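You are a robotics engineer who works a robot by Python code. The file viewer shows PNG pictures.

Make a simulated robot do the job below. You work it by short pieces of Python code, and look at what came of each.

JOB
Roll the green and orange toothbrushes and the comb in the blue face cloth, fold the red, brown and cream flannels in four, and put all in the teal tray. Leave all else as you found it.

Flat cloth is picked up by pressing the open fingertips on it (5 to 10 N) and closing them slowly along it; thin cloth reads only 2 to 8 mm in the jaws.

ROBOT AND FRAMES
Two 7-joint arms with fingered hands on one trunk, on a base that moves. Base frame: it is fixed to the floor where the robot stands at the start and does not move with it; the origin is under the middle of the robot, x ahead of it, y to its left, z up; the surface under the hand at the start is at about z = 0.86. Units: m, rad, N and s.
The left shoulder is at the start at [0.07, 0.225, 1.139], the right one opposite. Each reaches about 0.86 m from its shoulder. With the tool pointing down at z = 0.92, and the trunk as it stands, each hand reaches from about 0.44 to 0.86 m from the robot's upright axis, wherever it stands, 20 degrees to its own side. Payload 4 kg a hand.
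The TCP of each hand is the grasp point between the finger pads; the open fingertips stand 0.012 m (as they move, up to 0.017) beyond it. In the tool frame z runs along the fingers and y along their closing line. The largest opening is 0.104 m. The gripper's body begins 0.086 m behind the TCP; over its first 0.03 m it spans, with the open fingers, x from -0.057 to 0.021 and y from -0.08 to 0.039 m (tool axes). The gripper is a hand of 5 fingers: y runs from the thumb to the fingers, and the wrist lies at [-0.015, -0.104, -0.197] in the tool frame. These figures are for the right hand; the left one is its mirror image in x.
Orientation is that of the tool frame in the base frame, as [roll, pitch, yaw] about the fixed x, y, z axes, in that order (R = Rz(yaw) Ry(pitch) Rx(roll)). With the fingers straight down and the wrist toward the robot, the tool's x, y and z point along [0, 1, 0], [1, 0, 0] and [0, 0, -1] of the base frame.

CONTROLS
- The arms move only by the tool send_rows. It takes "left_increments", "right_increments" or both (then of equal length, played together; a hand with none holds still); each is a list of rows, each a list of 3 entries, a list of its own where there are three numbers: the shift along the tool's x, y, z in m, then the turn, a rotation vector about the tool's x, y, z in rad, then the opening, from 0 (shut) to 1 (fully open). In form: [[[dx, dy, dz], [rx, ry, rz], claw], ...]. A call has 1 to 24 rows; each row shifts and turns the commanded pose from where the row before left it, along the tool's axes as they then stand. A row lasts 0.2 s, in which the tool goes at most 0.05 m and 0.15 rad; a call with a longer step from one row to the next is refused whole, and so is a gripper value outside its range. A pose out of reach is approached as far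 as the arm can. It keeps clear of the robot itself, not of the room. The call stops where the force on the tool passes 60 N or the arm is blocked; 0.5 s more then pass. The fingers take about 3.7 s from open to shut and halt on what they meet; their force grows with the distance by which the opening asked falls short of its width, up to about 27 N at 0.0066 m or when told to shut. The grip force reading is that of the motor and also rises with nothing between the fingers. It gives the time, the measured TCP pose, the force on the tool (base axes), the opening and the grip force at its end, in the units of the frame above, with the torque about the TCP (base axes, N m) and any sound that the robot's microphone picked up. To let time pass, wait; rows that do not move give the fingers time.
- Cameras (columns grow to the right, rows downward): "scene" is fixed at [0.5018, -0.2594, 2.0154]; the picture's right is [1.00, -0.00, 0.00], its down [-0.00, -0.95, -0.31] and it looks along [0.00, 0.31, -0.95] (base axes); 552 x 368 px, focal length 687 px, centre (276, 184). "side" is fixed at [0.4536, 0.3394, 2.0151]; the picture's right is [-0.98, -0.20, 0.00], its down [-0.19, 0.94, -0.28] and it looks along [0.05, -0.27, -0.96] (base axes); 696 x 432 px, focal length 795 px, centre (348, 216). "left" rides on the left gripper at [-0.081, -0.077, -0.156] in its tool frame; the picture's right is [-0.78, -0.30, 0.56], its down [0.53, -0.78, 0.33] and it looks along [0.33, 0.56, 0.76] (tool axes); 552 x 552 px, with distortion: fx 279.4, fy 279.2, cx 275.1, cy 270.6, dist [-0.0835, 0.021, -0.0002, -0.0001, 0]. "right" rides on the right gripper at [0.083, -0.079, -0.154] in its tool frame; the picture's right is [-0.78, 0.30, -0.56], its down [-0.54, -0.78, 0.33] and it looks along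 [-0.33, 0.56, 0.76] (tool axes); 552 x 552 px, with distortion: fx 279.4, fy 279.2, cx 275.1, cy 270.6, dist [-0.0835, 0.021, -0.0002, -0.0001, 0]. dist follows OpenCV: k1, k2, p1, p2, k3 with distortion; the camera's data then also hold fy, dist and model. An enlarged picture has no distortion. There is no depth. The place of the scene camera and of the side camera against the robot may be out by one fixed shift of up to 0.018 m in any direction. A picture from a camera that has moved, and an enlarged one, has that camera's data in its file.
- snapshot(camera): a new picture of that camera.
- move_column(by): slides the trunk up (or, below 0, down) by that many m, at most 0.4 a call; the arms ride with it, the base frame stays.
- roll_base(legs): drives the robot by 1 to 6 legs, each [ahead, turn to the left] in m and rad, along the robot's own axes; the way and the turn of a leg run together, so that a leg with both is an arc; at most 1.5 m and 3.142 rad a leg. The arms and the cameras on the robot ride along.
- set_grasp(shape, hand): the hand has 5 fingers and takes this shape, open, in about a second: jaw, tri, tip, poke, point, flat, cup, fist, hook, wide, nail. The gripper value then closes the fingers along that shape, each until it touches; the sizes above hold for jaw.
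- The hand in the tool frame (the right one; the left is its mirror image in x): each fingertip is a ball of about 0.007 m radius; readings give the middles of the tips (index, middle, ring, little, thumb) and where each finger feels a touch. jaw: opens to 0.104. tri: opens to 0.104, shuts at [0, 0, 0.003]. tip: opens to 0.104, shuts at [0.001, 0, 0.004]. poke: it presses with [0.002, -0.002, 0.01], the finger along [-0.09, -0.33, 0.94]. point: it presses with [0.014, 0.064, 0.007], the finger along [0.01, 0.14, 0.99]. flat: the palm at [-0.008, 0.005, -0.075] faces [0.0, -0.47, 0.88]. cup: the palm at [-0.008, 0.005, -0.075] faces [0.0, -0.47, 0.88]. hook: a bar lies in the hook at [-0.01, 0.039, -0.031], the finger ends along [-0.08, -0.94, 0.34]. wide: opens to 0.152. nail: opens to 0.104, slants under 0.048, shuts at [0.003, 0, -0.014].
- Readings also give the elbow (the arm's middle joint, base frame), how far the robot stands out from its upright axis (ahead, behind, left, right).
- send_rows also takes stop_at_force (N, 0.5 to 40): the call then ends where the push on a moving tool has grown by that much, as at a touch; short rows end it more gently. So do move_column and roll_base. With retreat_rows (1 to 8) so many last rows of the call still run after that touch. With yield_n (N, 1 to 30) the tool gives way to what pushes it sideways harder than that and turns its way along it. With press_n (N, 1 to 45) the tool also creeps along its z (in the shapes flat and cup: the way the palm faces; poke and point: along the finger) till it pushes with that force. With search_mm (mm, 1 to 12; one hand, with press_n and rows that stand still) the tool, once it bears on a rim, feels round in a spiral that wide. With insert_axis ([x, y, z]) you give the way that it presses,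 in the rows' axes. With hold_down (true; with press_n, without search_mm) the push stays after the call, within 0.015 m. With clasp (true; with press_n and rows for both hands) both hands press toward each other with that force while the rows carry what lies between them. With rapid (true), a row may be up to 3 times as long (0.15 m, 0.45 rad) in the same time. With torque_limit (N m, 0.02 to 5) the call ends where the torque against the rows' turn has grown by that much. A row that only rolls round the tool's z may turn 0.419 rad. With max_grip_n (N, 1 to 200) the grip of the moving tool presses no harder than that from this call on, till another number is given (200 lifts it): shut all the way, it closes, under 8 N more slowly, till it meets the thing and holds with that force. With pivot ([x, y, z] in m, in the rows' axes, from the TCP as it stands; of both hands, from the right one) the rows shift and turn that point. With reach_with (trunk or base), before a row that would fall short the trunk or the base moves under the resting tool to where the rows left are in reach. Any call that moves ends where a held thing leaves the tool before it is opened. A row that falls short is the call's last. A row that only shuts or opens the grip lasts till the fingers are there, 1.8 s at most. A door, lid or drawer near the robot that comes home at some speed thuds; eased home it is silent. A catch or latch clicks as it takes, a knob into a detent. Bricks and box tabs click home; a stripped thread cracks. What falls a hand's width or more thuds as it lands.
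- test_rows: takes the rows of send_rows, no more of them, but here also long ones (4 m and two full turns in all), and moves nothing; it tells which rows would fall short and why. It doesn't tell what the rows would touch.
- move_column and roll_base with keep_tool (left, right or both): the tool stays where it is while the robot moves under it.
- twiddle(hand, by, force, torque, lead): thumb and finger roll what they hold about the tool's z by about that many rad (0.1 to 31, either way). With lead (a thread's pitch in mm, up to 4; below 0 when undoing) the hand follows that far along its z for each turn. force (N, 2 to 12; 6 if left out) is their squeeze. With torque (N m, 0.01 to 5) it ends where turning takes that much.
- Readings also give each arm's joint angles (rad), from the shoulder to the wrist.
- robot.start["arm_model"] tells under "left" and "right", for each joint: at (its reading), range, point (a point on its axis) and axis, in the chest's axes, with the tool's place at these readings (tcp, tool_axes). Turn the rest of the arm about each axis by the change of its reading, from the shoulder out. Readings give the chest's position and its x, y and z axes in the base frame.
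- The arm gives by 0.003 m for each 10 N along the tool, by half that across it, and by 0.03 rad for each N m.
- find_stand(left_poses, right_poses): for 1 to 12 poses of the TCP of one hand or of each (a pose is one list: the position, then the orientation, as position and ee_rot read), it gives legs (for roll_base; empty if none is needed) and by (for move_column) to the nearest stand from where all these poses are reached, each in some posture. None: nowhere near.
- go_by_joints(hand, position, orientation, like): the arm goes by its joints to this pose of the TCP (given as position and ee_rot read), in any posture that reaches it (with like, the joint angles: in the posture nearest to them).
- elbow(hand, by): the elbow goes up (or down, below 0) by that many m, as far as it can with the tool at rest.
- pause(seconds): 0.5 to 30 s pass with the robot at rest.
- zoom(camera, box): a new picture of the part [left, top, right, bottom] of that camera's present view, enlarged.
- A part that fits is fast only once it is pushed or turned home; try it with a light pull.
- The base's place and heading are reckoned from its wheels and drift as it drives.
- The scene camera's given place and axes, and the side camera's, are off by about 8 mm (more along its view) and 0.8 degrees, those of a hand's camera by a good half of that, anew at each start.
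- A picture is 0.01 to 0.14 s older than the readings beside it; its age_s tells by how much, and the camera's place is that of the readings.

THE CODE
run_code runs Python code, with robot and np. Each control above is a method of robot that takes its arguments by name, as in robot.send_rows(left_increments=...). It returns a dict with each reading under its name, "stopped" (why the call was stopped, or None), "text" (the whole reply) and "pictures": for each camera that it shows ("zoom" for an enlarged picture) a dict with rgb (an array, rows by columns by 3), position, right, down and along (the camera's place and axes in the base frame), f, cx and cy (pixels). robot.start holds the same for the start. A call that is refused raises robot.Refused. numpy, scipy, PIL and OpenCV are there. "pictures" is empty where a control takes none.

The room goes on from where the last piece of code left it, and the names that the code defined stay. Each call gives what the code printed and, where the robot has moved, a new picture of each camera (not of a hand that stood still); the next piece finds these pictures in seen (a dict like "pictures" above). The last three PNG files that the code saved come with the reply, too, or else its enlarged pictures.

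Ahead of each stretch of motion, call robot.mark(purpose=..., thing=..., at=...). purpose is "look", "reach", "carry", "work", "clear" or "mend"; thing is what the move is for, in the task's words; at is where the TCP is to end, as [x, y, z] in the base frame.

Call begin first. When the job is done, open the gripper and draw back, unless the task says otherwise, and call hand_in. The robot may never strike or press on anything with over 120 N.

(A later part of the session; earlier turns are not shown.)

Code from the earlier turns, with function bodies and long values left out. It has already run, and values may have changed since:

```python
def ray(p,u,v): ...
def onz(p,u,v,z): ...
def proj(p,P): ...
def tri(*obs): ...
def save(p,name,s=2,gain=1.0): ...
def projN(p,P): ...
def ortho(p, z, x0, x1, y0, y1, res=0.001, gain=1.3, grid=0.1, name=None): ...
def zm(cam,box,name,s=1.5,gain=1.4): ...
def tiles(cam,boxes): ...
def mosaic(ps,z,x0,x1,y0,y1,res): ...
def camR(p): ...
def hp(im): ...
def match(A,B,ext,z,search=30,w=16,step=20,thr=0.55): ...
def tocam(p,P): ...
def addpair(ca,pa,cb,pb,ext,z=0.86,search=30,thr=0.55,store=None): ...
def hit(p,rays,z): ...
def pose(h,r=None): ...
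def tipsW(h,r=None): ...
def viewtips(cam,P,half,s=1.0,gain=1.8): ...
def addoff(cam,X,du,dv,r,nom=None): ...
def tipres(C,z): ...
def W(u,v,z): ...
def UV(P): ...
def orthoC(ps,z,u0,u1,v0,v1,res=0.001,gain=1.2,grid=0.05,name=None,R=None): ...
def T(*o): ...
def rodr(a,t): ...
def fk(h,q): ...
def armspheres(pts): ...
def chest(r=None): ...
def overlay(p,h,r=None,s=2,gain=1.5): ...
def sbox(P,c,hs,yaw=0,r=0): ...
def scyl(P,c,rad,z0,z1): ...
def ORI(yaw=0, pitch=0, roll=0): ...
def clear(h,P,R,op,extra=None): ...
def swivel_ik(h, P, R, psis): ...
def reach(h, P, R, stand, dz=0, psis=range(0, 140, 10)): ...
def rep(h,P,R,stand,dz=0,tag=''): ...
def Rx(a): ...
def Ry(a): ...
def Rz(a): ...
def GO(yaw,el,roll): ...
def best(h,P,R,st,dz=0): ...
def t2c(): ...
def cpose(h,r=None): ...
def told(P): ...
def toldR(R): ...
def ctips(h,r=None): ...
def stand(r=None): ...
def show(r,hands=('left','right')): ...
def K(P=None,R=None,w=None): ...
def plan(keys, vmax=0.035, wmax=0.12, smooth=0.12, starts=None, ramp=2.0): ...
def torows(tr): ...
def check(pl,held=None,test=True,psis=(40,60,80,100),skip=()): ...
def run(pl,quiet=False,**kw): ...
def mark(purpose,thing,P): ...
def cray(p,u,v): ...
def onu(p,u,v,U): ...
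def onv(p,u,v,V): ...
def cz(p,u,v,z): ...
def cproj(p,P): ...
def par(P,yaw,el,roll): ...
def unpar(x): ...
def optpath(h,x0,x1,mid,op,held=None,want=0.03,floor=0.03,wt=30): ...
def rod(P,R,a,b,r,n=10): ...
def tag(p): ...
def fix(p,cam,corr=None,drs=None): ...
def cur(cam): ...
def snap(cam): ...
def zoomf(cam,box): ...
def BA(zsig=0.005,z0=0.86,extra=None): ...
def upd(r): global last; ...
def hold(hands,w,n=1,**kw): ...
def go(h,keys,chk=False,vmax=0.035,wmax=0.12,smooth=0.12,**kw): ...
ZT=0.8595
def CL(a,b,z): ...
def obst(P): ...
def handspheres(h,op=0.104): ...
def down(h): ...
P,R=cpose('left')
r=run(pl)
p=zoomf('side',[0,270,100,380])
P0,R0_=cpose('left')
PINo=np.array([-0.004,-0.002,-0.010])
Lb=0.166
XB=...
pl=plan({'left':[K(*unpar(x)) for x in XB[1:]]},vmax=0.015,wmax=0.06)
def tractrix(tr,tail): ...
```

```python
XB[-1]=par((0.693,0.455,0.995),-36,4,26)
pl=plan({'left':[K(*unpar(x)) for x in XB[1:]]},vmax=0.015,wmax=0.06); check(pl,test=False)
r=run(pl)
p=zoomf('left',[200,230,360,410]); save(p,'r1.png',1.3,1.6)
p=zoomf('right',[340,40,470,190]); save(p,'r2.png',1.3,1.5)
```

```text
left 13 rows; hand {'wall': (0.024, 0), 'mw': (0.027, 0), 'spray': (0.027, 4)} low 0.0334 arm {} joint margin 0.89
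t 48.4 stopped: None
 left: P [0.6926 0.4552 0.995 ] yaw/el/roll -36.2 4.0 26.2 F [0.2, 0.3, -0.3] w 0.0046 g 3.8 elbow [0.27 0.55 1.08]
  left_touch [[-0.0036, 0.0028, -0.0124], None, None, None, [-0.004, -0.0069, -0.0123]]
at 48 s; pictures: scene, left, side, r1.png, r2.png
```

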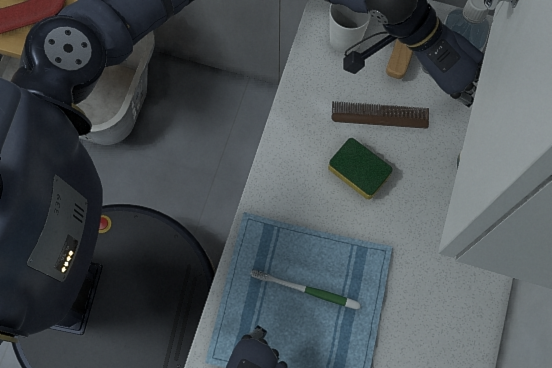

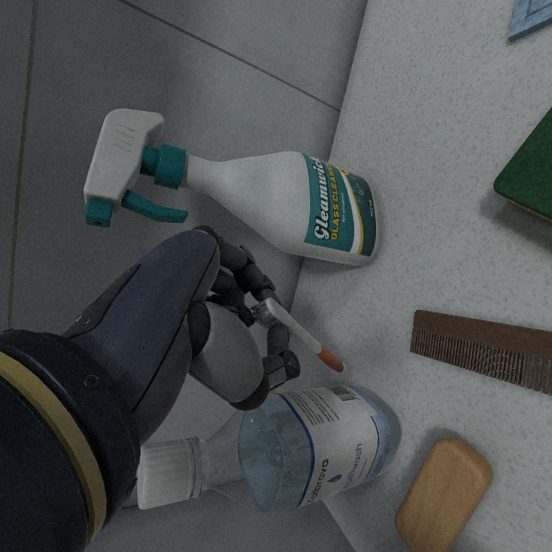

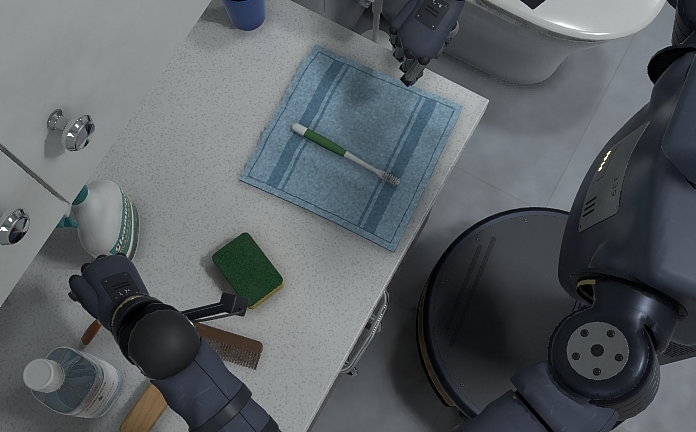

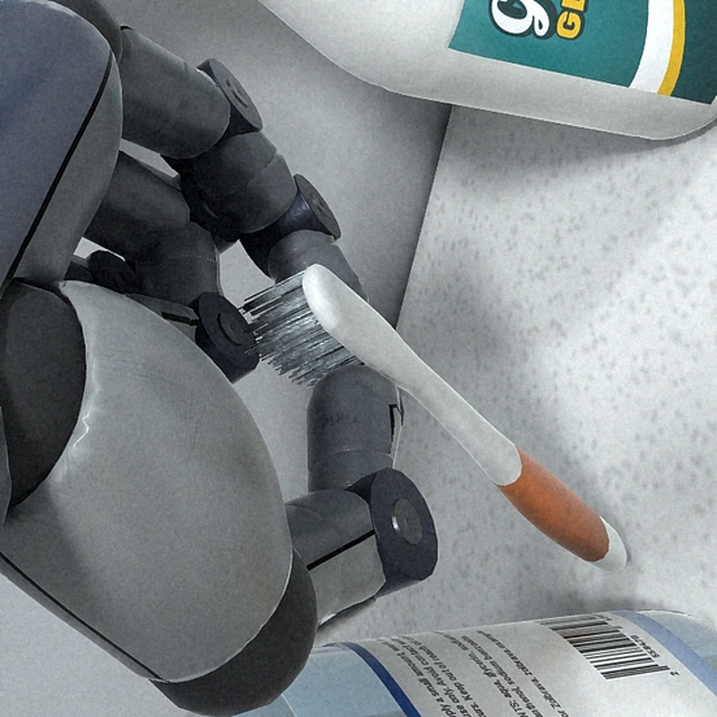

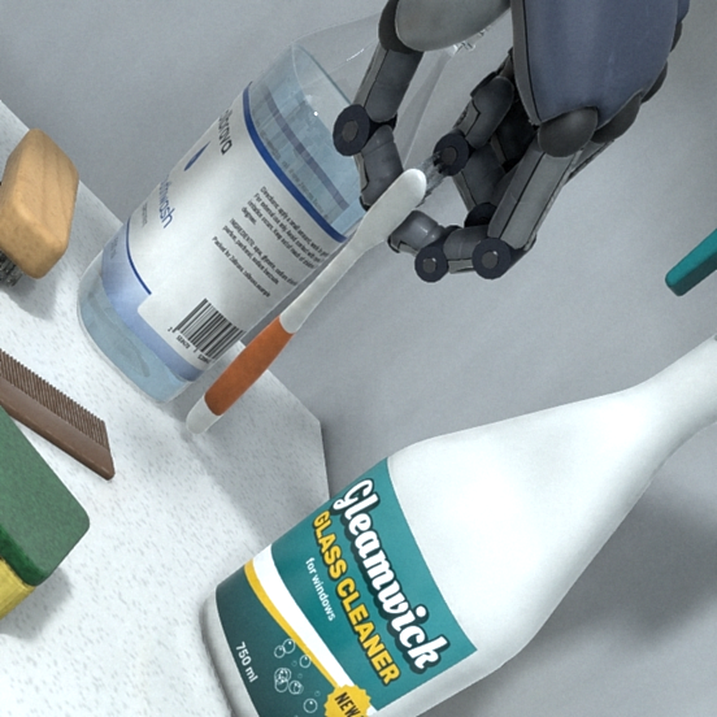

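```python
Vs=cur('side'); zz=zoomf('side',[220,30,480,260])
orthoC(zz,ZT+0.006,0.40,0.71,-0.09,0.22,0.0004,1.2,0.02,'m1.png')
print(cz(Vs,292,126.5,ZT+0.008),cz(Vs,345,153,ZT+0.008),cz(Vs,400,181.5,ZT+0.008))
TP=CL(0.093,0.050,1.036)
pl=plan({'left':[K((0.686,0.448,1.025),GO(-42,4,27)),K((0.672,0.39,1.036),GO(-54,4,28)),K((0.675,0.28,1.036),GO(-68,2,25)),K(TP,GO(-86.4,0,20))]},vmax=0.024,wmax=0.08,ramp=3); check(pl)
```

```text
[0.6453 0.0897 0.8675] [0.5528 0.0875 0.8675] [0.4579 0.0866 0.8675]
left 19 rows; hand {'spray': (0.025, 4)} low 0.1391 arm {} joint margin 0.78
  test: every row is in reach
left fingertips at the last pose, as now bent (base frame): [[0.638, -0.085, 1.049], [0.639, -0.074, 1.092], [0.652, -0.074, 1.104], [0.662, -0.076, 1.113], [0.644, -0.065, 1.051]]
at 48 s; pictures: scene, side, m1.png
```

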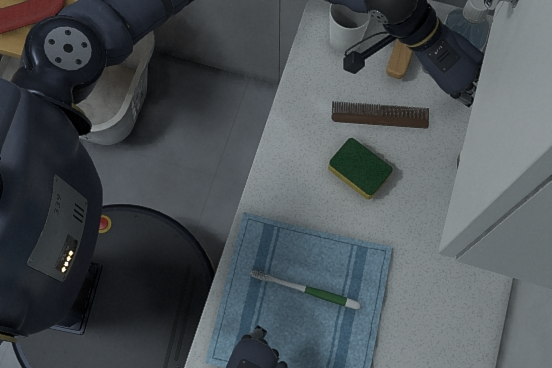

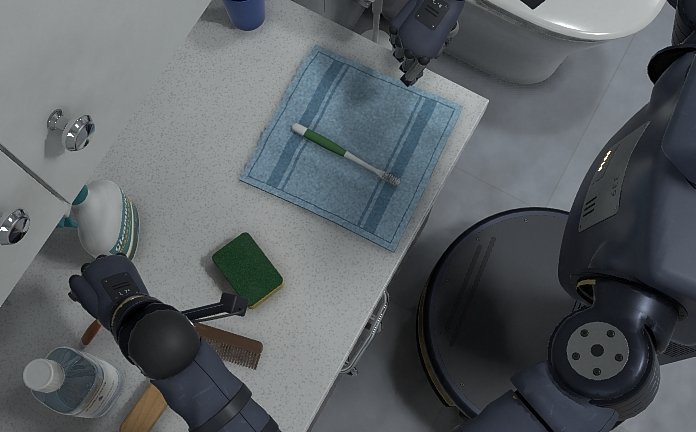

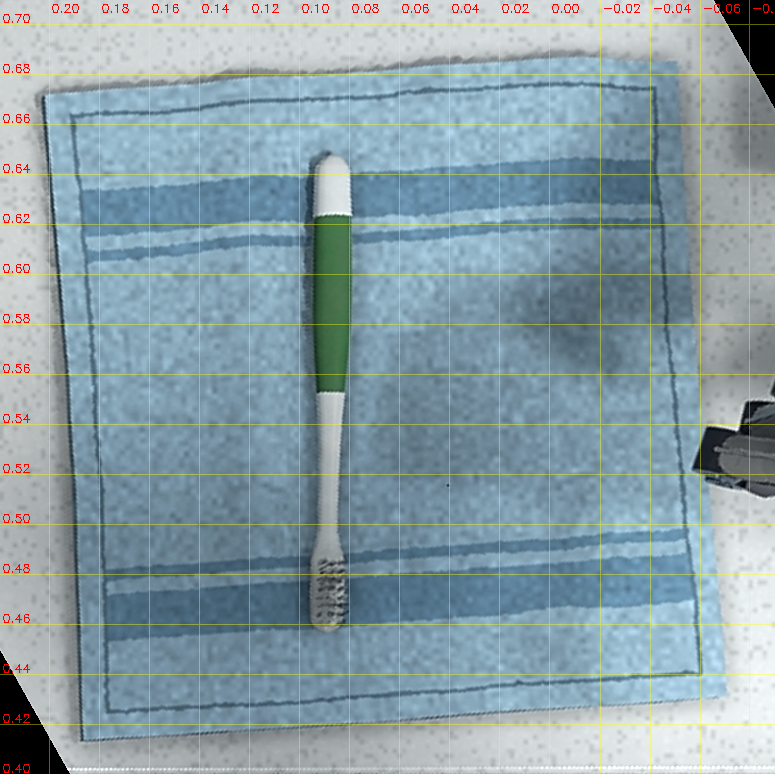

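```python
TP=np.array([0.640,0.113,1.036])
pl=plan({'left':[K((0.686,0.448,1.025),GO(-42,4,27)),K((0.672,0.39,1.036),GO(-54,4,28)),K((0.675,0.28,1.036),GO(-68,2,25)),K(TP,GO(-89,0,20))]},vmax=0.024,wmax=0.08,ramp=3)
mark('carry','orange toothbrush',(0.49,0.113,0.885))
r=run(pl)
p=zoomf('left',[200,230,420,450]); save(p,'r1.png',1.3,1.6); ZL=p
```

```text
t 52.5 stopped: None
 left: P [0.6404 0.1125 1.0372] yaw/el/roll -89.0 0.3 19.8 F [-0.4, 1.0, -0.4] w 0.0049 g 3.2 elbow [0.41 0.43 1.09]
  left_touch [[-0.005, 0.0036, -0.0121], None, None, None, [-0.0046, -0.0083, -0.0116]]
at 53 s; pictures: scene, left, side, r1.png
```

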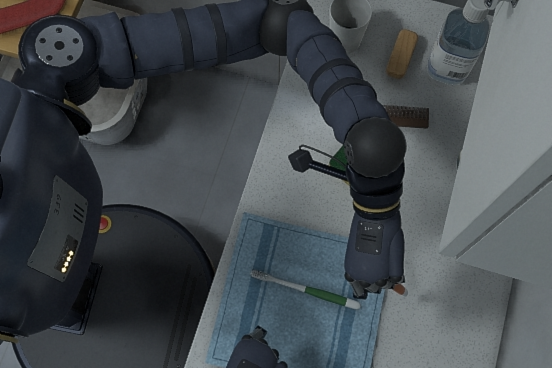

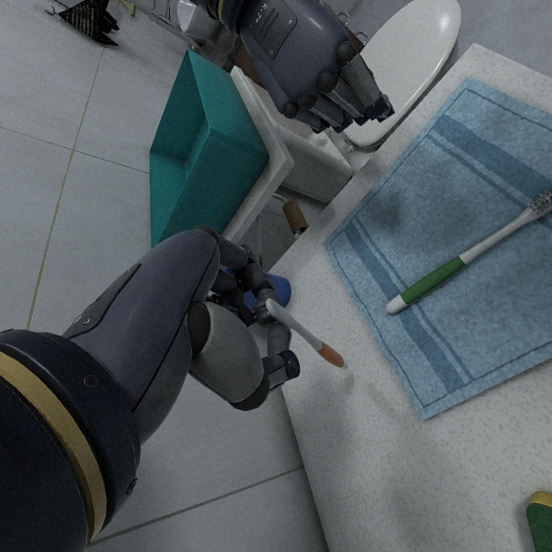

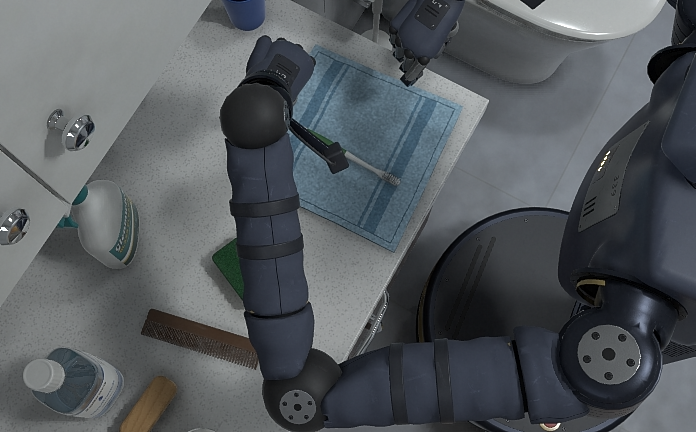

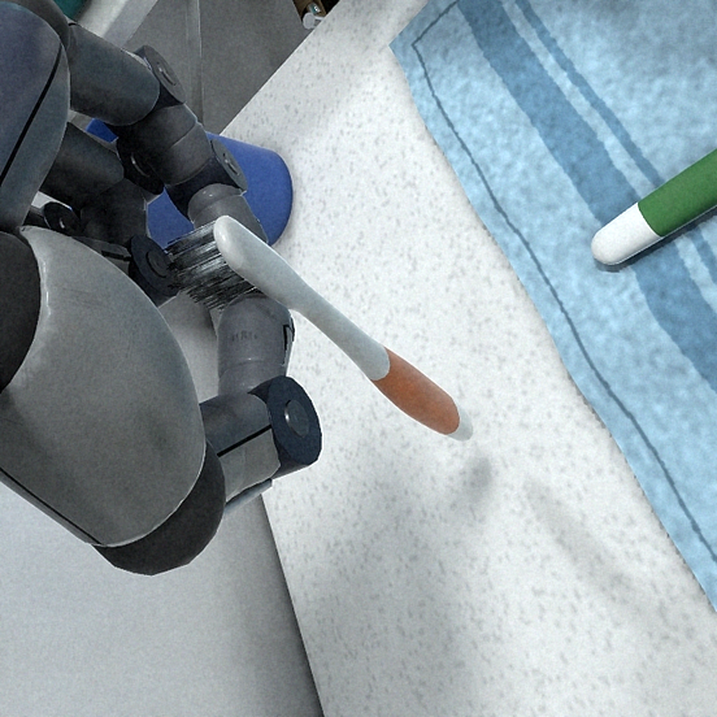

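```python
zs=zoomf('scene',[380,272,425,302]); save(zs,'r1.png',1.3,1.4)
P,R=cpose('left'); PINo=np.array([-0.0048,-0.002,-0.012]); q=P+R@PINo; print(q)
print(T((ZL,466/1.3,432/1.3),(cur('scene'),405,292.5)))
```

```text
[0.6318 0.1144 1.0469]
(array([0.7069, 0.1264, 0.8998]), [0.0006, 0.0006])
at 53 s; pictures: r1.png
```

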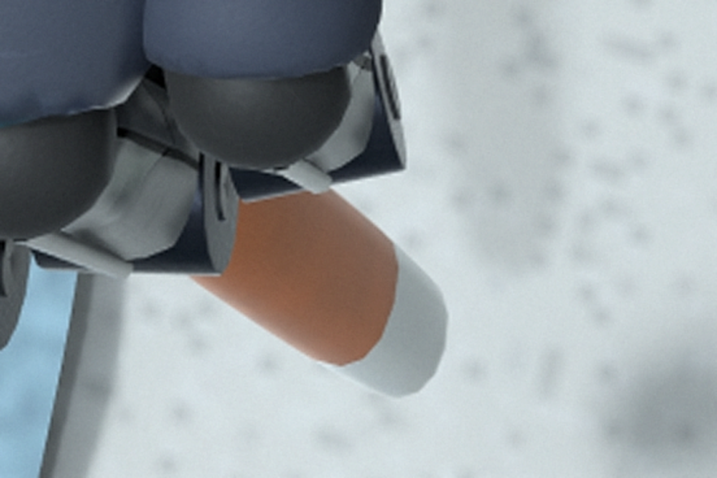

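```python
tail=np.array([0.644,0.1105,0.8665]); Lb=0.165; keys=[]
for ang,yaw,roll,v in [(63,-89.5,20,0.099),(52,-90.5,24,0.102),(40,-91.5,28,0.106),(28,-92.5,31,0.109),(17,-93,33,0.112),(8,-93.5,34,0.114)]:
    R=GO(yaw,0,roll); q=np.array([tail[0]-Lb*np.cos(np.radians(ang)),v,tail[2]+Lb*np.sin(np.radians(ang))])
    keys.append(K(q-R@PINo,R))
keys=[K(keys[0][0]+[0.012,0.001,0.022],GO(-89.3,0,20))]+keys
pl=plan({'left':keys},vmax=0.016,wmax=0.06,smooth=0.06); check(pl); print(keys[-1][0])
mark('carry','orange toothbrush',keys[-1][0])
r=run(pl)
p=zoomf('left',[200,200,440,440]); save(p,'r1.png',1.3,1.6); ZL=p
zz=zoomf('scene',[200,190,420,368]); orthoC(zz,ZT+0.008,0.40,0.71,-0.05,0.22,0.0004,1.2,0.02,'m1.png')
```

```text
left 17 rows; hand {} low 0.0251 arm {} joint margin 0.13
  test: every row is in reach
left fingertips at the last pose, as now bent (base frame): [[0.491, -0.046, 0.891], [0.484, -0.032, 0.932], [0.493, -0.032, 0.948], [0.5, -0.034, 0.958], [0.498, -0.026, 0.893]]
[0.4912 0.1114 0.8822]
t 56.3 stopped: None
 left: P [0.4919 0.1116 0.8816] yaw/el/roll -93.5 -0.2 34.0 F [-1.2, 0.7, -1.8] w 0.0053 g 3.5 elbow [0.29 0.51 1.  ]
  left_touch [[-0.0057, 0.0042, -0.0103], None, None, None, [-0.004, -0.0076, -0.0107]]
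at 56 s; pictures: scene, left, side, r1.png, m1.png
```

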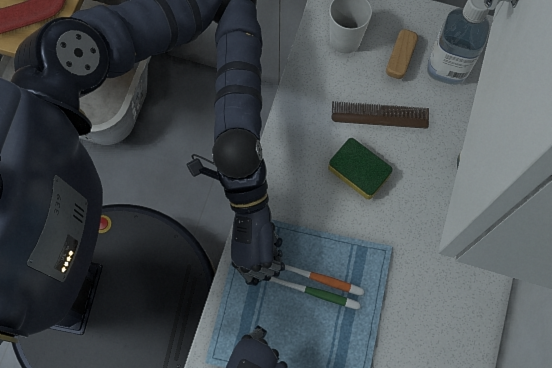

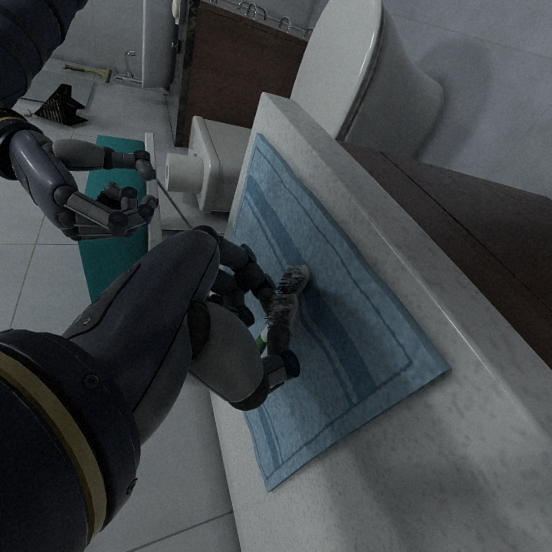

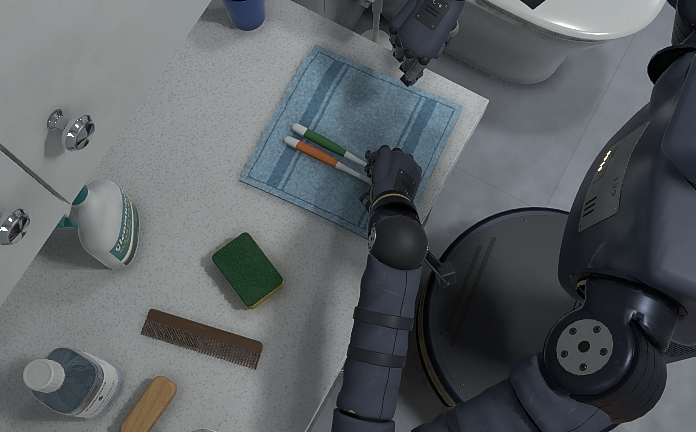

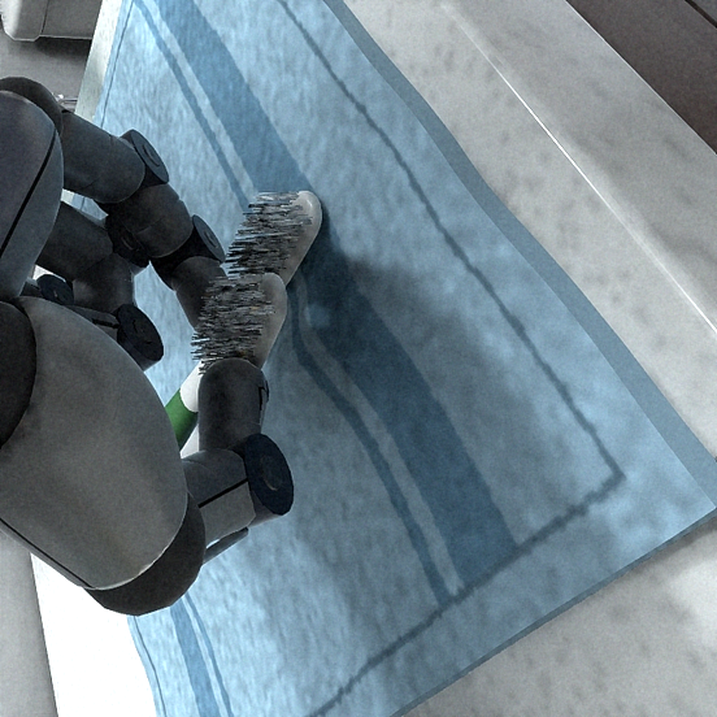

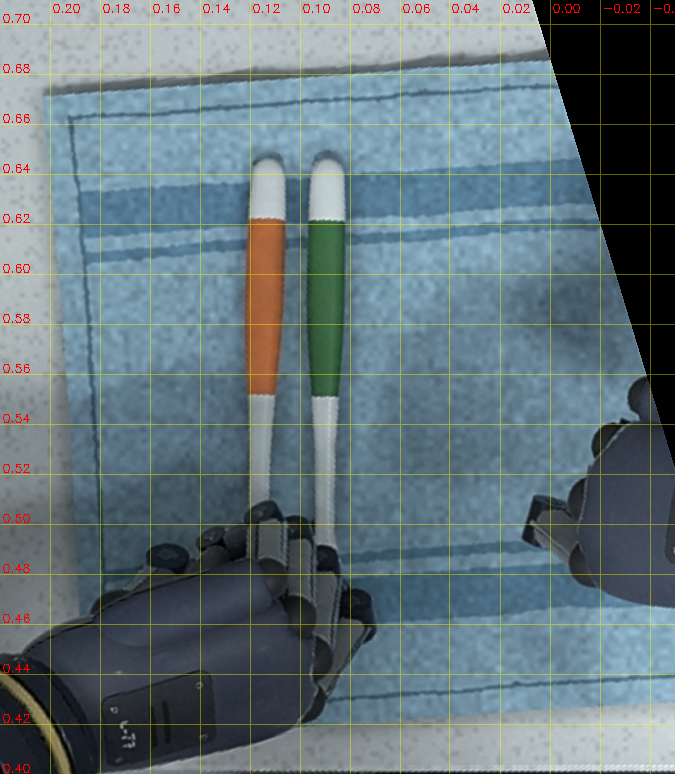

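```python
P,R=cpose('left')
r=go('left',[K(P+[0,0,-0.005])],vmax=0.006)
mark('clear','orange toothbrush',P+[0,0,0.03])
r=hold('left',0.02,1)
zz=zoomf('side',[125,290,285,385]); orthoC(zz,ZT+0.003,0.49,0.70,0.38,0.50,0.00025,1.2,0.01,'m1.png')
zz=zoomf('scene',[315,85,445,145]); orthoC(zz,ZT+0.003,0.49,0.70,0.38,0.50,0.00025,1.2,0.01,'m2.png')
```

```text
t 57.1 stopped: None
 left: P [0.4918 0.1119 0.8774] yaw/el/roll -93.6 -0.2 34.0 F [-0.6, 0.1, -0.9] w 0.0053 g 3.6 elbow [0.29 0.51 0.99]
  left_touch [[-0.005, 0.0044, -0.0093], None, None, None, [-0.0051, -0.0076, -0.0095]]
t 58.6 stopped: None
 left: P [0.4918 0.1118 0.8775] yaw/el/roll -93.6 -0.2 34.0 F [-0.6, 0.1, -0.9] w 0.0217 g 0.1 elbow [0.29 0.51 0.99]
  left_touch [[-0.0048, 0.0256, -0.0104], None, None, None, None]
at 59 s; pictures: scene, left, side, m1.png, m2.png
```

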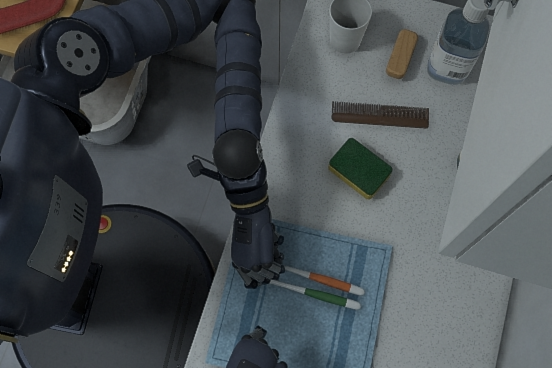

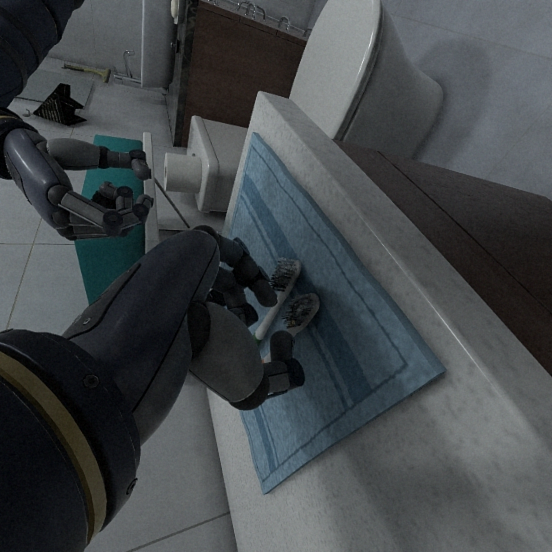

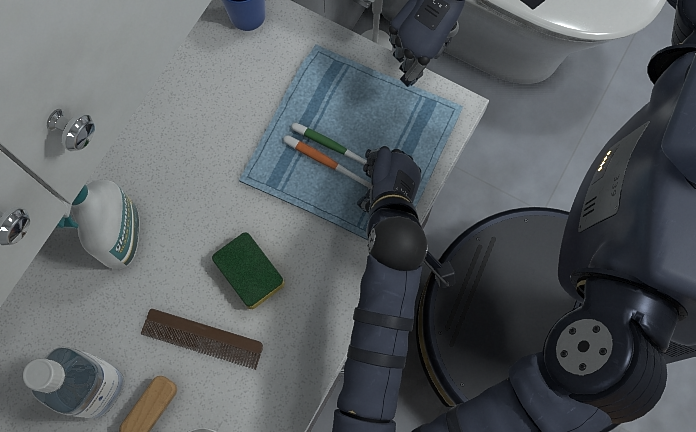

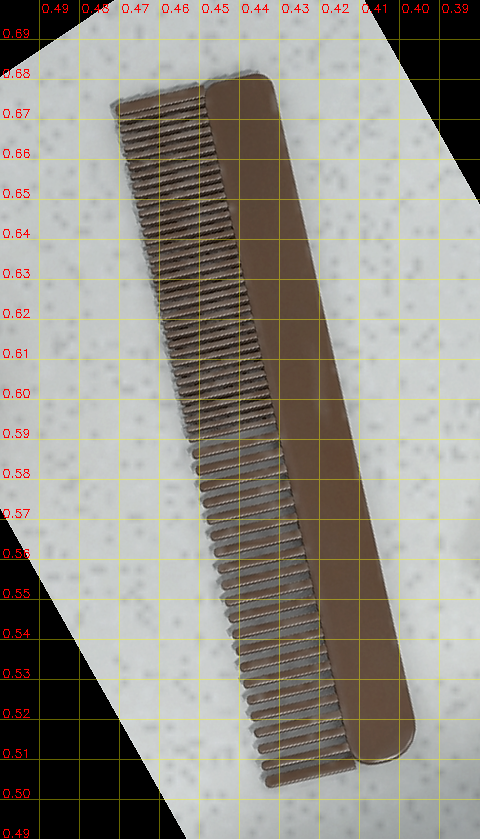

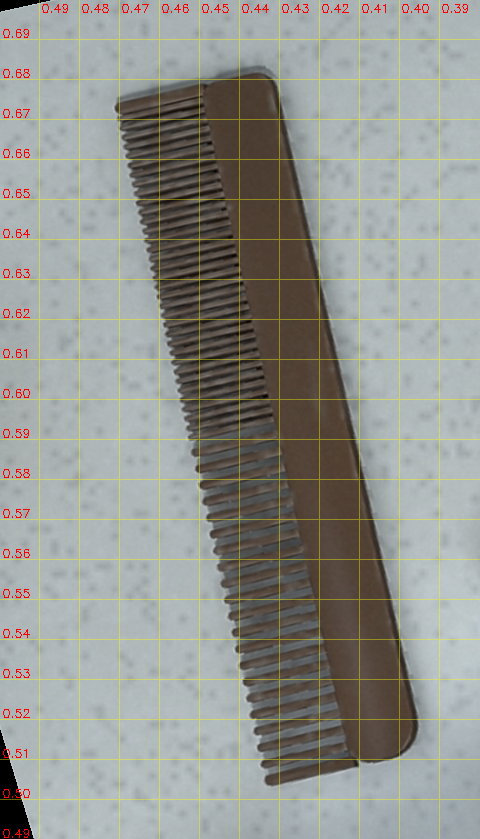

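```python
P,R=cpose('left'); Rc_=GO(-77.4,0,0); cm=np.array([0.5925,0.4323,0])
CG=cm+[0,0,ZT+0.012]-Rc_@np.array([-0.0028,-0.0006,0])
pl=plan({'left':[K(P+[0,0.004,0.04],GO(-92,0,30)),K((0.54,0.27,0.935),GO(-84,0,14),0.047),K(CG+[-0.004,-0.015,0.045],GO(-78,0,2)),K(CG,Rc_)]}); check(pl); print(clear('left',CG-[0,0,0.015],Rc_,0.047))
```

```text
left 14 rows; hand {'sponge': (0.025, 14), 'nbrush': (0.01, 14)} low 0.0180 arm {'wcup': (0.017, 14, 40)} joint margin 0.14
  test: every row is in reach
left fingertips at the last pose, as now bent (base frame): [[0.695, 0.215, 0.885], [0.709, 0.235, 0.918], [0.725, 0.237, 0.927], [0.736, 0.238, 0.933], [0.698, 0.25, 0.886]]
({'wall': 0.21873701181625296, 'lwall': 0.11790725711867503, 'cab': 0.19567078161336834, 'knob': 0.2671074650861383, 'mw': 0.03350630410659647, 'spray': 0.08432351694250818, 'wcup': 0.03797089184609238, 'bcup': 0.4190680385004621, 'sponge': 0.01813179181129354, 'nbrush': 0.009255483259033583, 'shelf': 0.49233367740175216, 'tray': 0.5206254961990278}, 0.0029551407921309947)
at 59 s; pictures: scene, side
```

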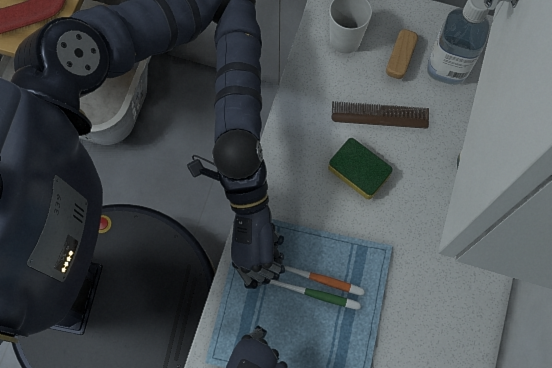

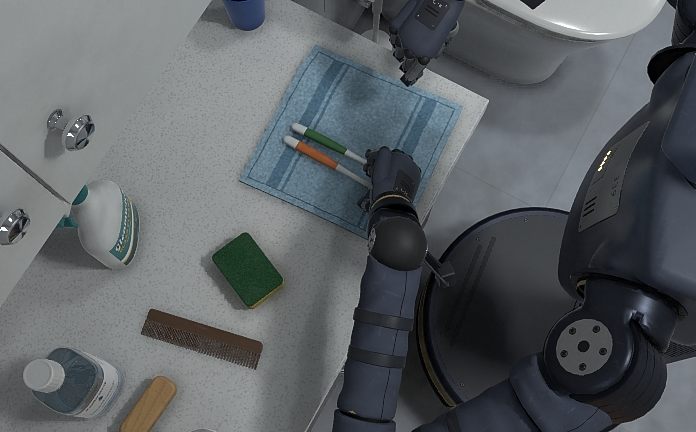

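```python
mark('reach','comb',CG-[0,0,0.015])
r=run(pl); print(ctips('left')[[0,4]],r['left_fingertips'])
p=zoomf('left',[190,210,420,440]); save(p,'r1.png',1.5,1.6); ZL=p
orthoC(cur('left'),ZT+0.003,0.49,0.70,0.38,0.50,0.00025,1.7,0.01,'m1.png')
```

```text
t 62.6 stopped: None
 left: P [0.5947 0.4331 0.8706] yaw/el/roll -77.2 -0.0 -0.0 F [-0.5, 0.1, 0.3] w 0.0445 g 0.1 elbow [0.28 0.54 1.06]
[[0.6005 0.4041 0.884 ]
 [0.5875 0.4629 0.8845]] [[-0.0007, 0.0296, -0.0134], [0.0092, -0.0042, -0.0464], [0.0248, -0.0065, -0.0563], [0.0363, -0.0087, -0.0625], [-0.0004, -0.0307, -0.0139]]
at 63 s; pictures: scene, left, side, r1.png, m1.png
```

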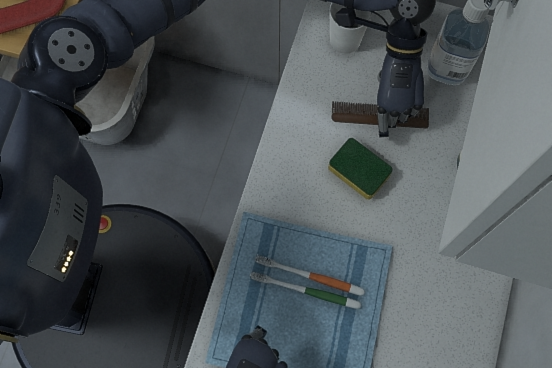

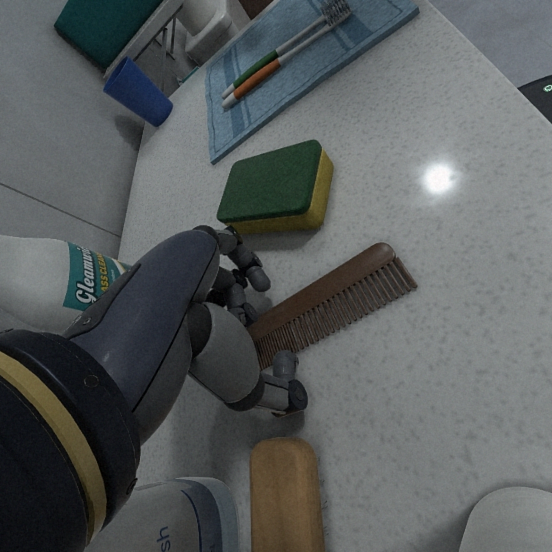

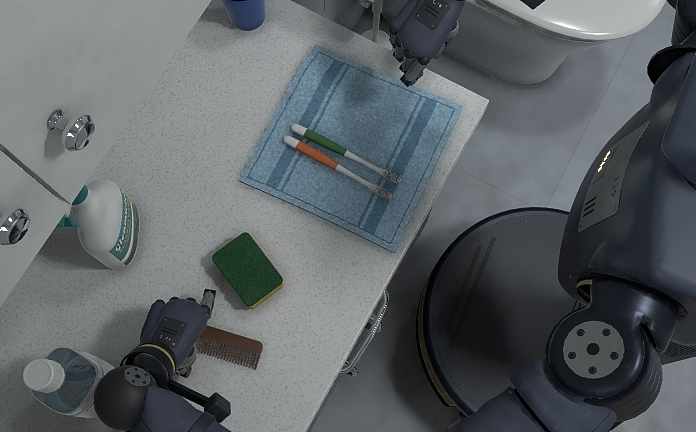

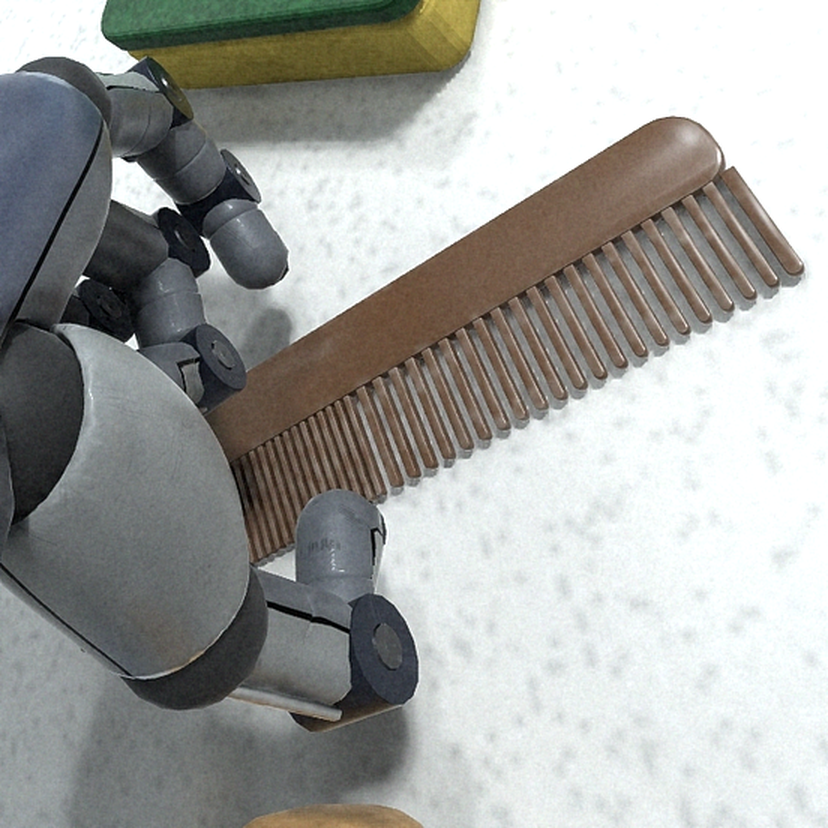

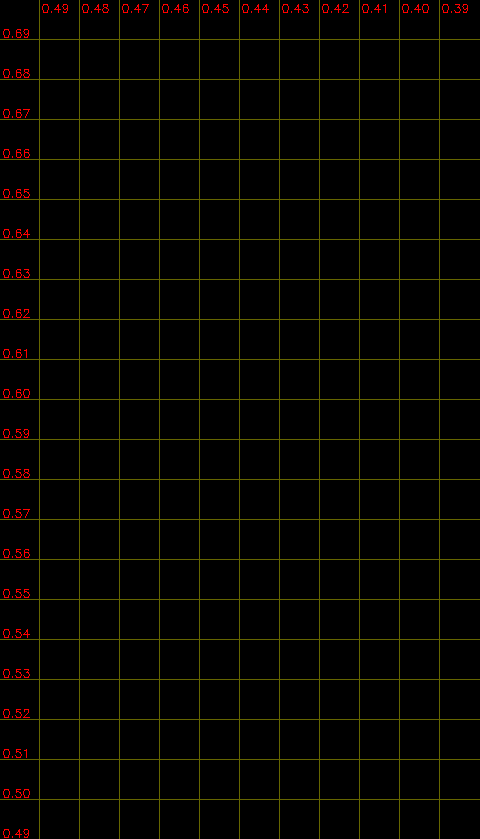

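```python
P,R=cpose('left')
for zt in (ZT+0.0025,ZT+0.0045):
  for uv in [(300,341),(640,127),(398,485),(799,273)]:
    X=cz(ZL,uv[0]/1.5,uv[1]/1.5,zt); print(uv,X,R.T@(X-P))
print(T((ZL,797/1.5,268/1.5),(cur('side'),256,369)))
```

```text
(300, 341) [0.6055 0.415  0.862 ] [0.0066 0.02   0.0086]
(640, 127) [0.5215 0.3956 0.862 ] [-0.0797  0.0204  0.0086]
(398, 485) [0.5865 0.4515 0.862 ] [-0.0039 -0.0198  0.0086]
(799, 273) [0.5044 0.4334 0.862 ] [-0.088  -0.0202  0.0086]
(300, 341) [0.6043 0.4159 0.864 ] [0.0056 0.0189 0.0066]
(640, 127) [0.5212 0.3967 0.864 ] [-0.0797  0.0192  0.0066]
(398, 485) [0.5855 0.452  0.864 ] [-0.0048 -0.0205  0.0066]
(799, 273) [0.5043 0.434  0.864 ] [-0.0879 -0.0209  0.0066]
(array([0.504 , 0.4318, 0.8596]), [0.0005, 0.0005])
at 63 s; pictures: none, as the robot has not moved
```

```python
P,R=cpose('left')
r=go('left',[K((P[0],P[1],0.8565),Rc_)],vmax=0.005,stop_at_force=6)
r=hold('left',0.047,4,press_n=3); print(ctips('left')[[0,4]])
```

```text
t 64.0 stopped: None
 left: P [0.5949 0.433  0.8568] yaw/el/roll -77.3 0.1 0.1 F [-1.0, -0.8, 0.5] w 0.0445 g 0.1 elbow [0.28 0.54 1.05]
t 65.3 stopped: None
 left: P [0.5948 0.4327 0.8546] yaw/el/roll -77.3 0.1 0.1 F [-0.1, -2.8, 4.5] w 0.0464 g 0.0 elbow [0.28 0.54 1.05]
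  left_touch [[-0.0044, 0.0267, -0.0059], None, None, None, [0.0028, -0.026, -0.0057]]
[[0.6003 0.4031 0.8687]
 [0.5869 0.4632 0.8683]]
at 65 s; pictures: scene, left, side
```

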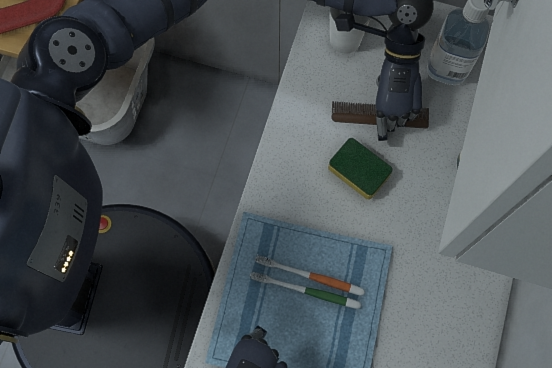

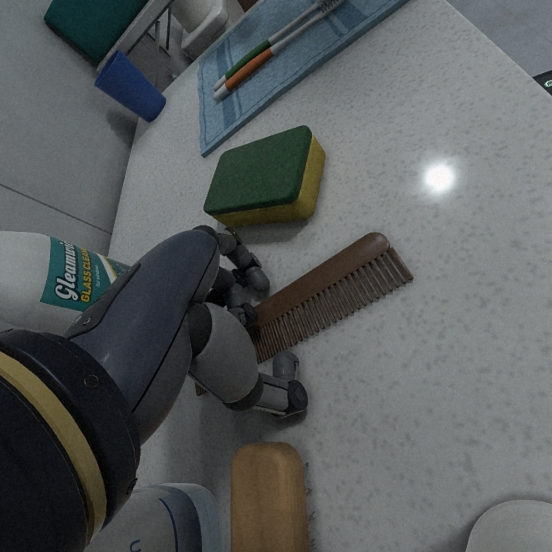

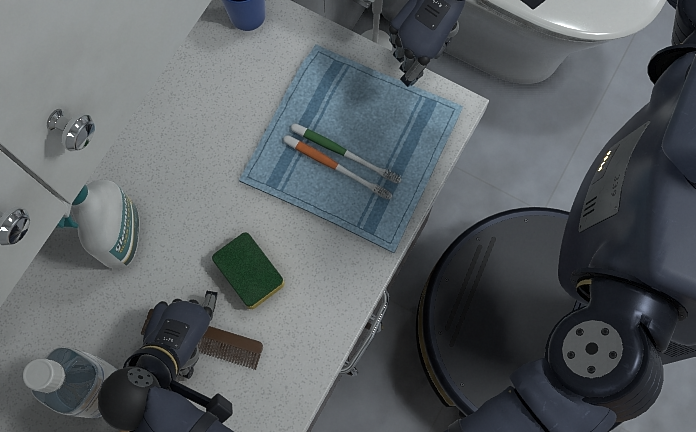

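```python
r=hold('left',0,3,press_n=3,max_grip_n=5); print(r['left_fingertips'])
p=zoomf('left',[190,210,420,440]); save(p,'r1.png',1.2,1.4)
if r['left_gripper_width']>0.025:
    mark('carry','comb',(0.55,0.10,0.88))
    P,R=cpose('left'); r=go('left',[K(P+[0,0,0.03])],vmax=0.008)
    p=zoomf('left',[190,210,420,440]); save(p,'r2.png',1.2,1.4); ZL=p
```

```text
t 67.0 stopped: None
 left: P [0.5951 0.4327 0.8553] yaw/el/roll -77.3 0.1 0.1 F [-2.4, -0.7, 3.3] w 0.0342 g 4.8 elbow [0.28 0.54 1.05]
  left_touch [[0.0013, 0.0191, -0.0079], None, None, None, [0.0015, -0.0217, -0.0078]]
[[-0.0019, 0.0235, -0.0139], [0.0091, -0.0043, -0.0547], [0.0245, -0.0061, -0.0621], [0.0355, -0.0087, -0.0677], [-0.0015, -0.0259, -0.0145]]
t 68.6 stopped: None
 left: P [0.5948 0.4328 0.884 ] yaw/el/roll -77.3 0.1 -0.0 F [0.9, -1.3, 0.2] w 0.0338 g 4.3 elbow [0.28 0.54 1.06]
  left_touch [[0.0024, 0.0195, -0.0079], None, None, None, [0.0024, -0.0203, -0.007]]
at 69 s; pictures: scene, left, side, r1.png, r2.png
```

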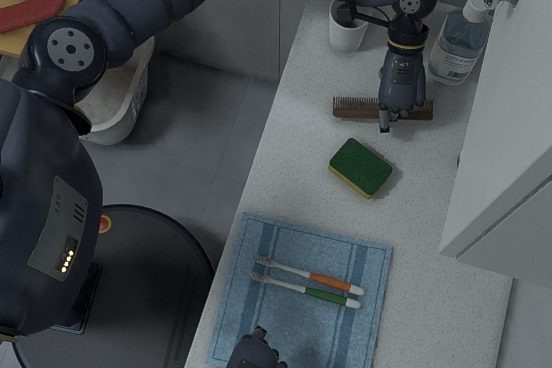

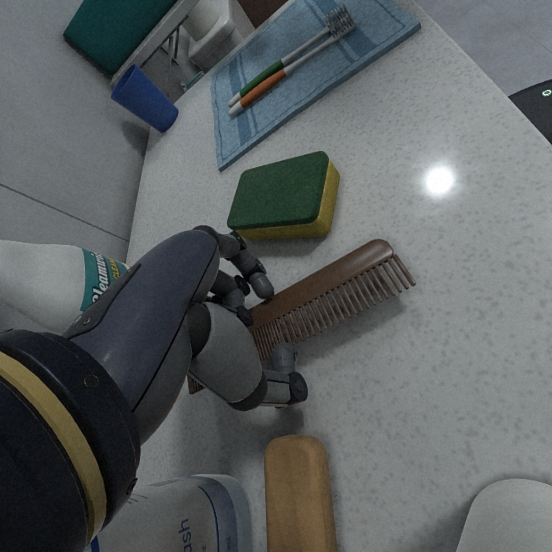

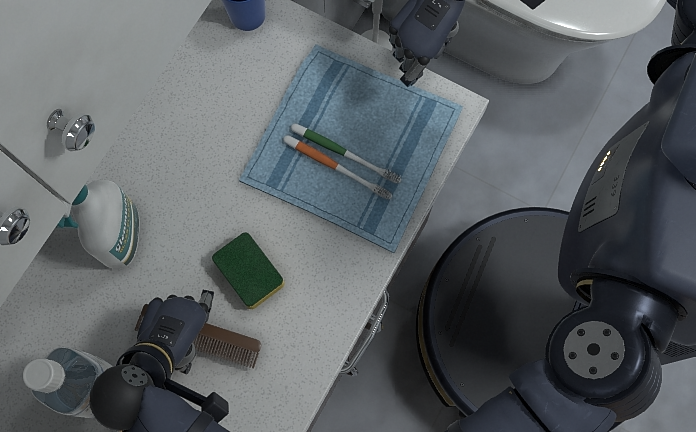

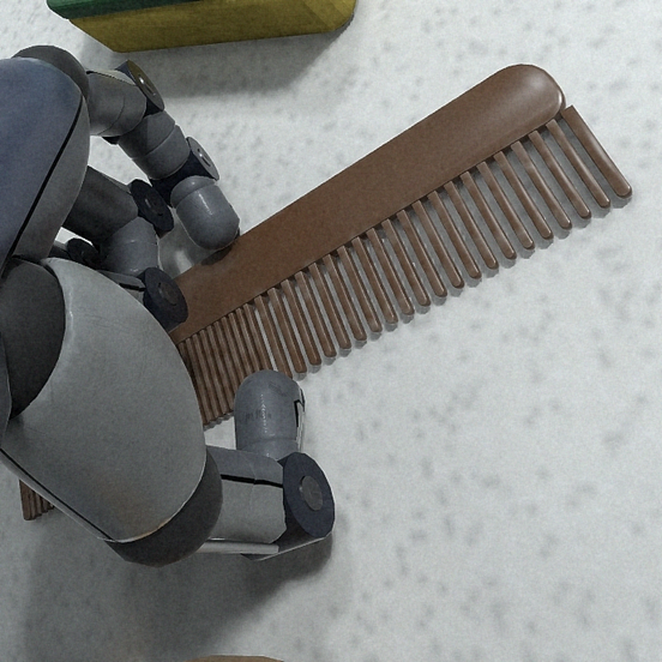

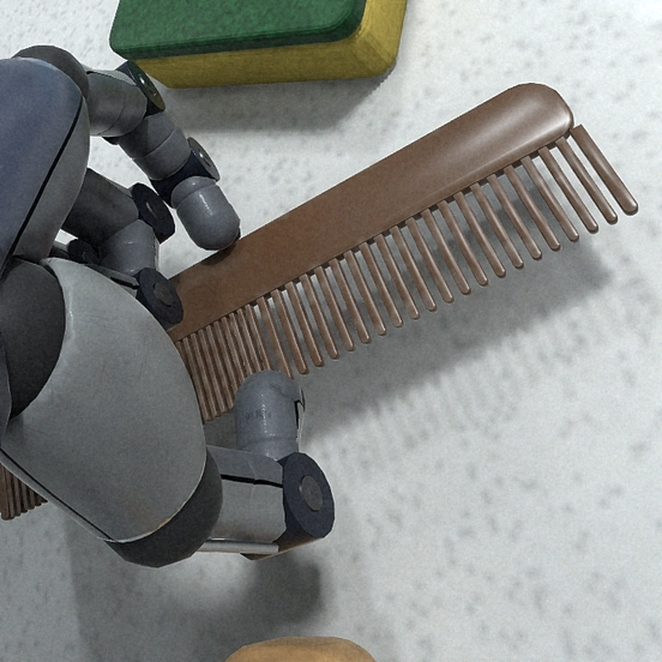

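```python
zz=zoomf('side',[220,30,480,260]); orthoC(zz,ZT+0.009,0.40,0.71,-0.09,0.22,0.0004,1.2,0.02,'m1.png')
P,R=cpose('left'); X,e=T((ZL,630/1.2,207/1.2),(cur('side'),254,366)); print(X,e,R.T@(X-P))
p=zoomf('left',[290,0,380,70]); save(p,'r1.png',1.2,1.5)
```

```text
[0.5058 0.4301 0.8744] [0.0002, 0.0002] [-0.0875 -0.017   0.0096]
at 69 s; pictures: m1.png, r1.png
```

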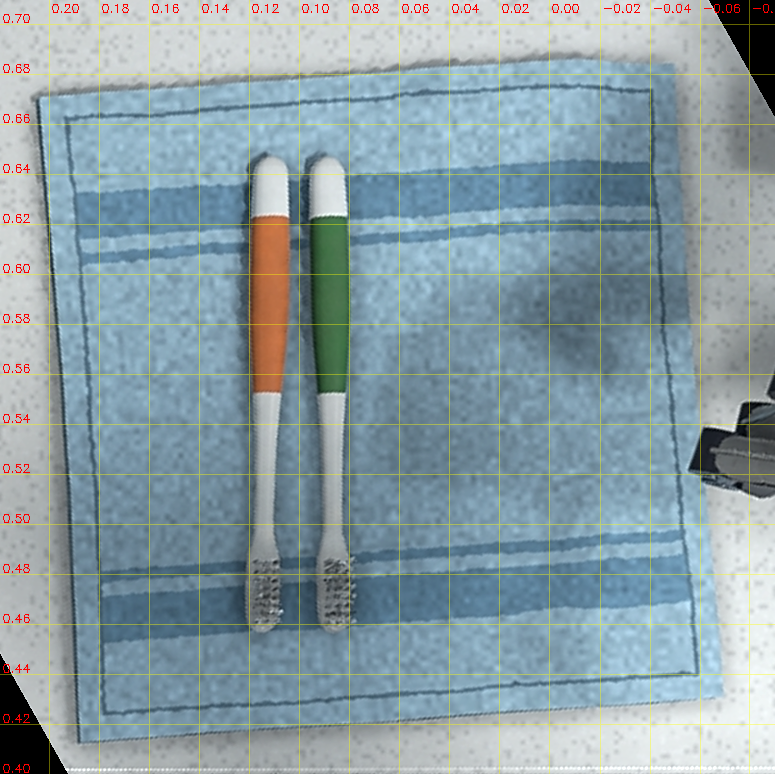

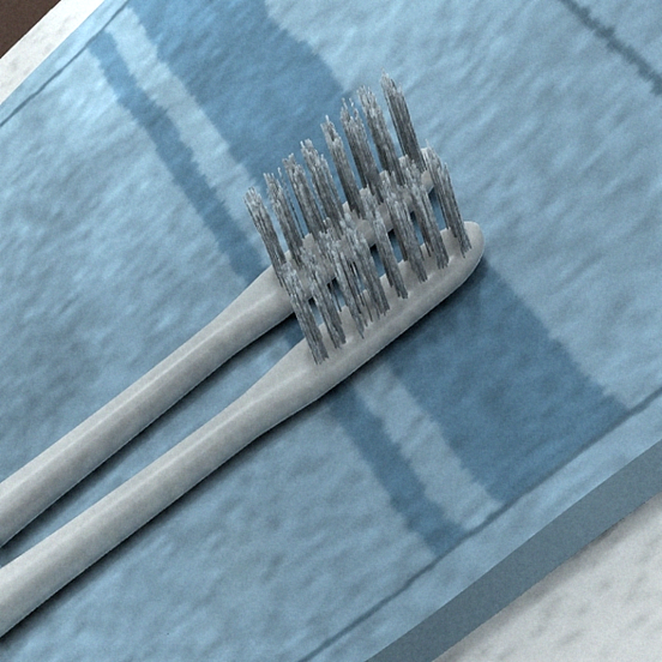

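```python
Rp=GO(-90-2,0,-12); CP=np.array([0.5505,0.1005,0.8745])
pl=plan({'left':[K((0.594,0.425,0.925),GO(-78,0,-3)),K((0.575,0.27,0.935),GO(-85,0,-8)),K(CP+[0,0.01,0.035],GO(-91,0,-12)),K(CP+[0,0,0.008],Rp)]},vmax=0.03,ramp=3); check(pl)
mark('carry','comb',CP)
r=run(pl)
p=zoomf('left',[190,210,420,440]); save(p,'r1.png',1.2,1.4); ZL=p
p=zoomf('right',[190,150,350,290]); save(p,'r2.png',1.2,1.4)
zz=zoomf('scene',[200,190,420,368]); orthoC(zz,ZT+0.025,0.40,0.71,-0.05,0.22,0.0004,1.2,0.02,'m1.png')
```

```text
left 17 rows; hand {'nbrush': (0.028, 0)} low 0.0291 arm {'wcup': (0.022, 0, 40)} joint margin 0.53
  test: every row is in reach
left fingertips at the last pose, as now bent (base frame): [[0.548, -0.094, 0.896], [0.576, -0.075, 0.937], [0.593, -0.078, 0.94], [0.605, -0.082, 0.943], [0.565, -0.047, 0.897]]
t 72.7 stopped: None
 left: P [0.549  0.1004 0.8826] yaw/el/roll -92.3 0.2 -12.0 F [-1.0, 0.4, -0.1] w 0.0338 g 4.8 elbow [0.39 0.42 1.02]
  left_touch [[0.003, 0.0194, -0.0078], None, None, None, [0.0013, -0.0208, -0.0067]]
at 73 s; pictures: scene, left, side, r1.png, r2.png, m1.png
```

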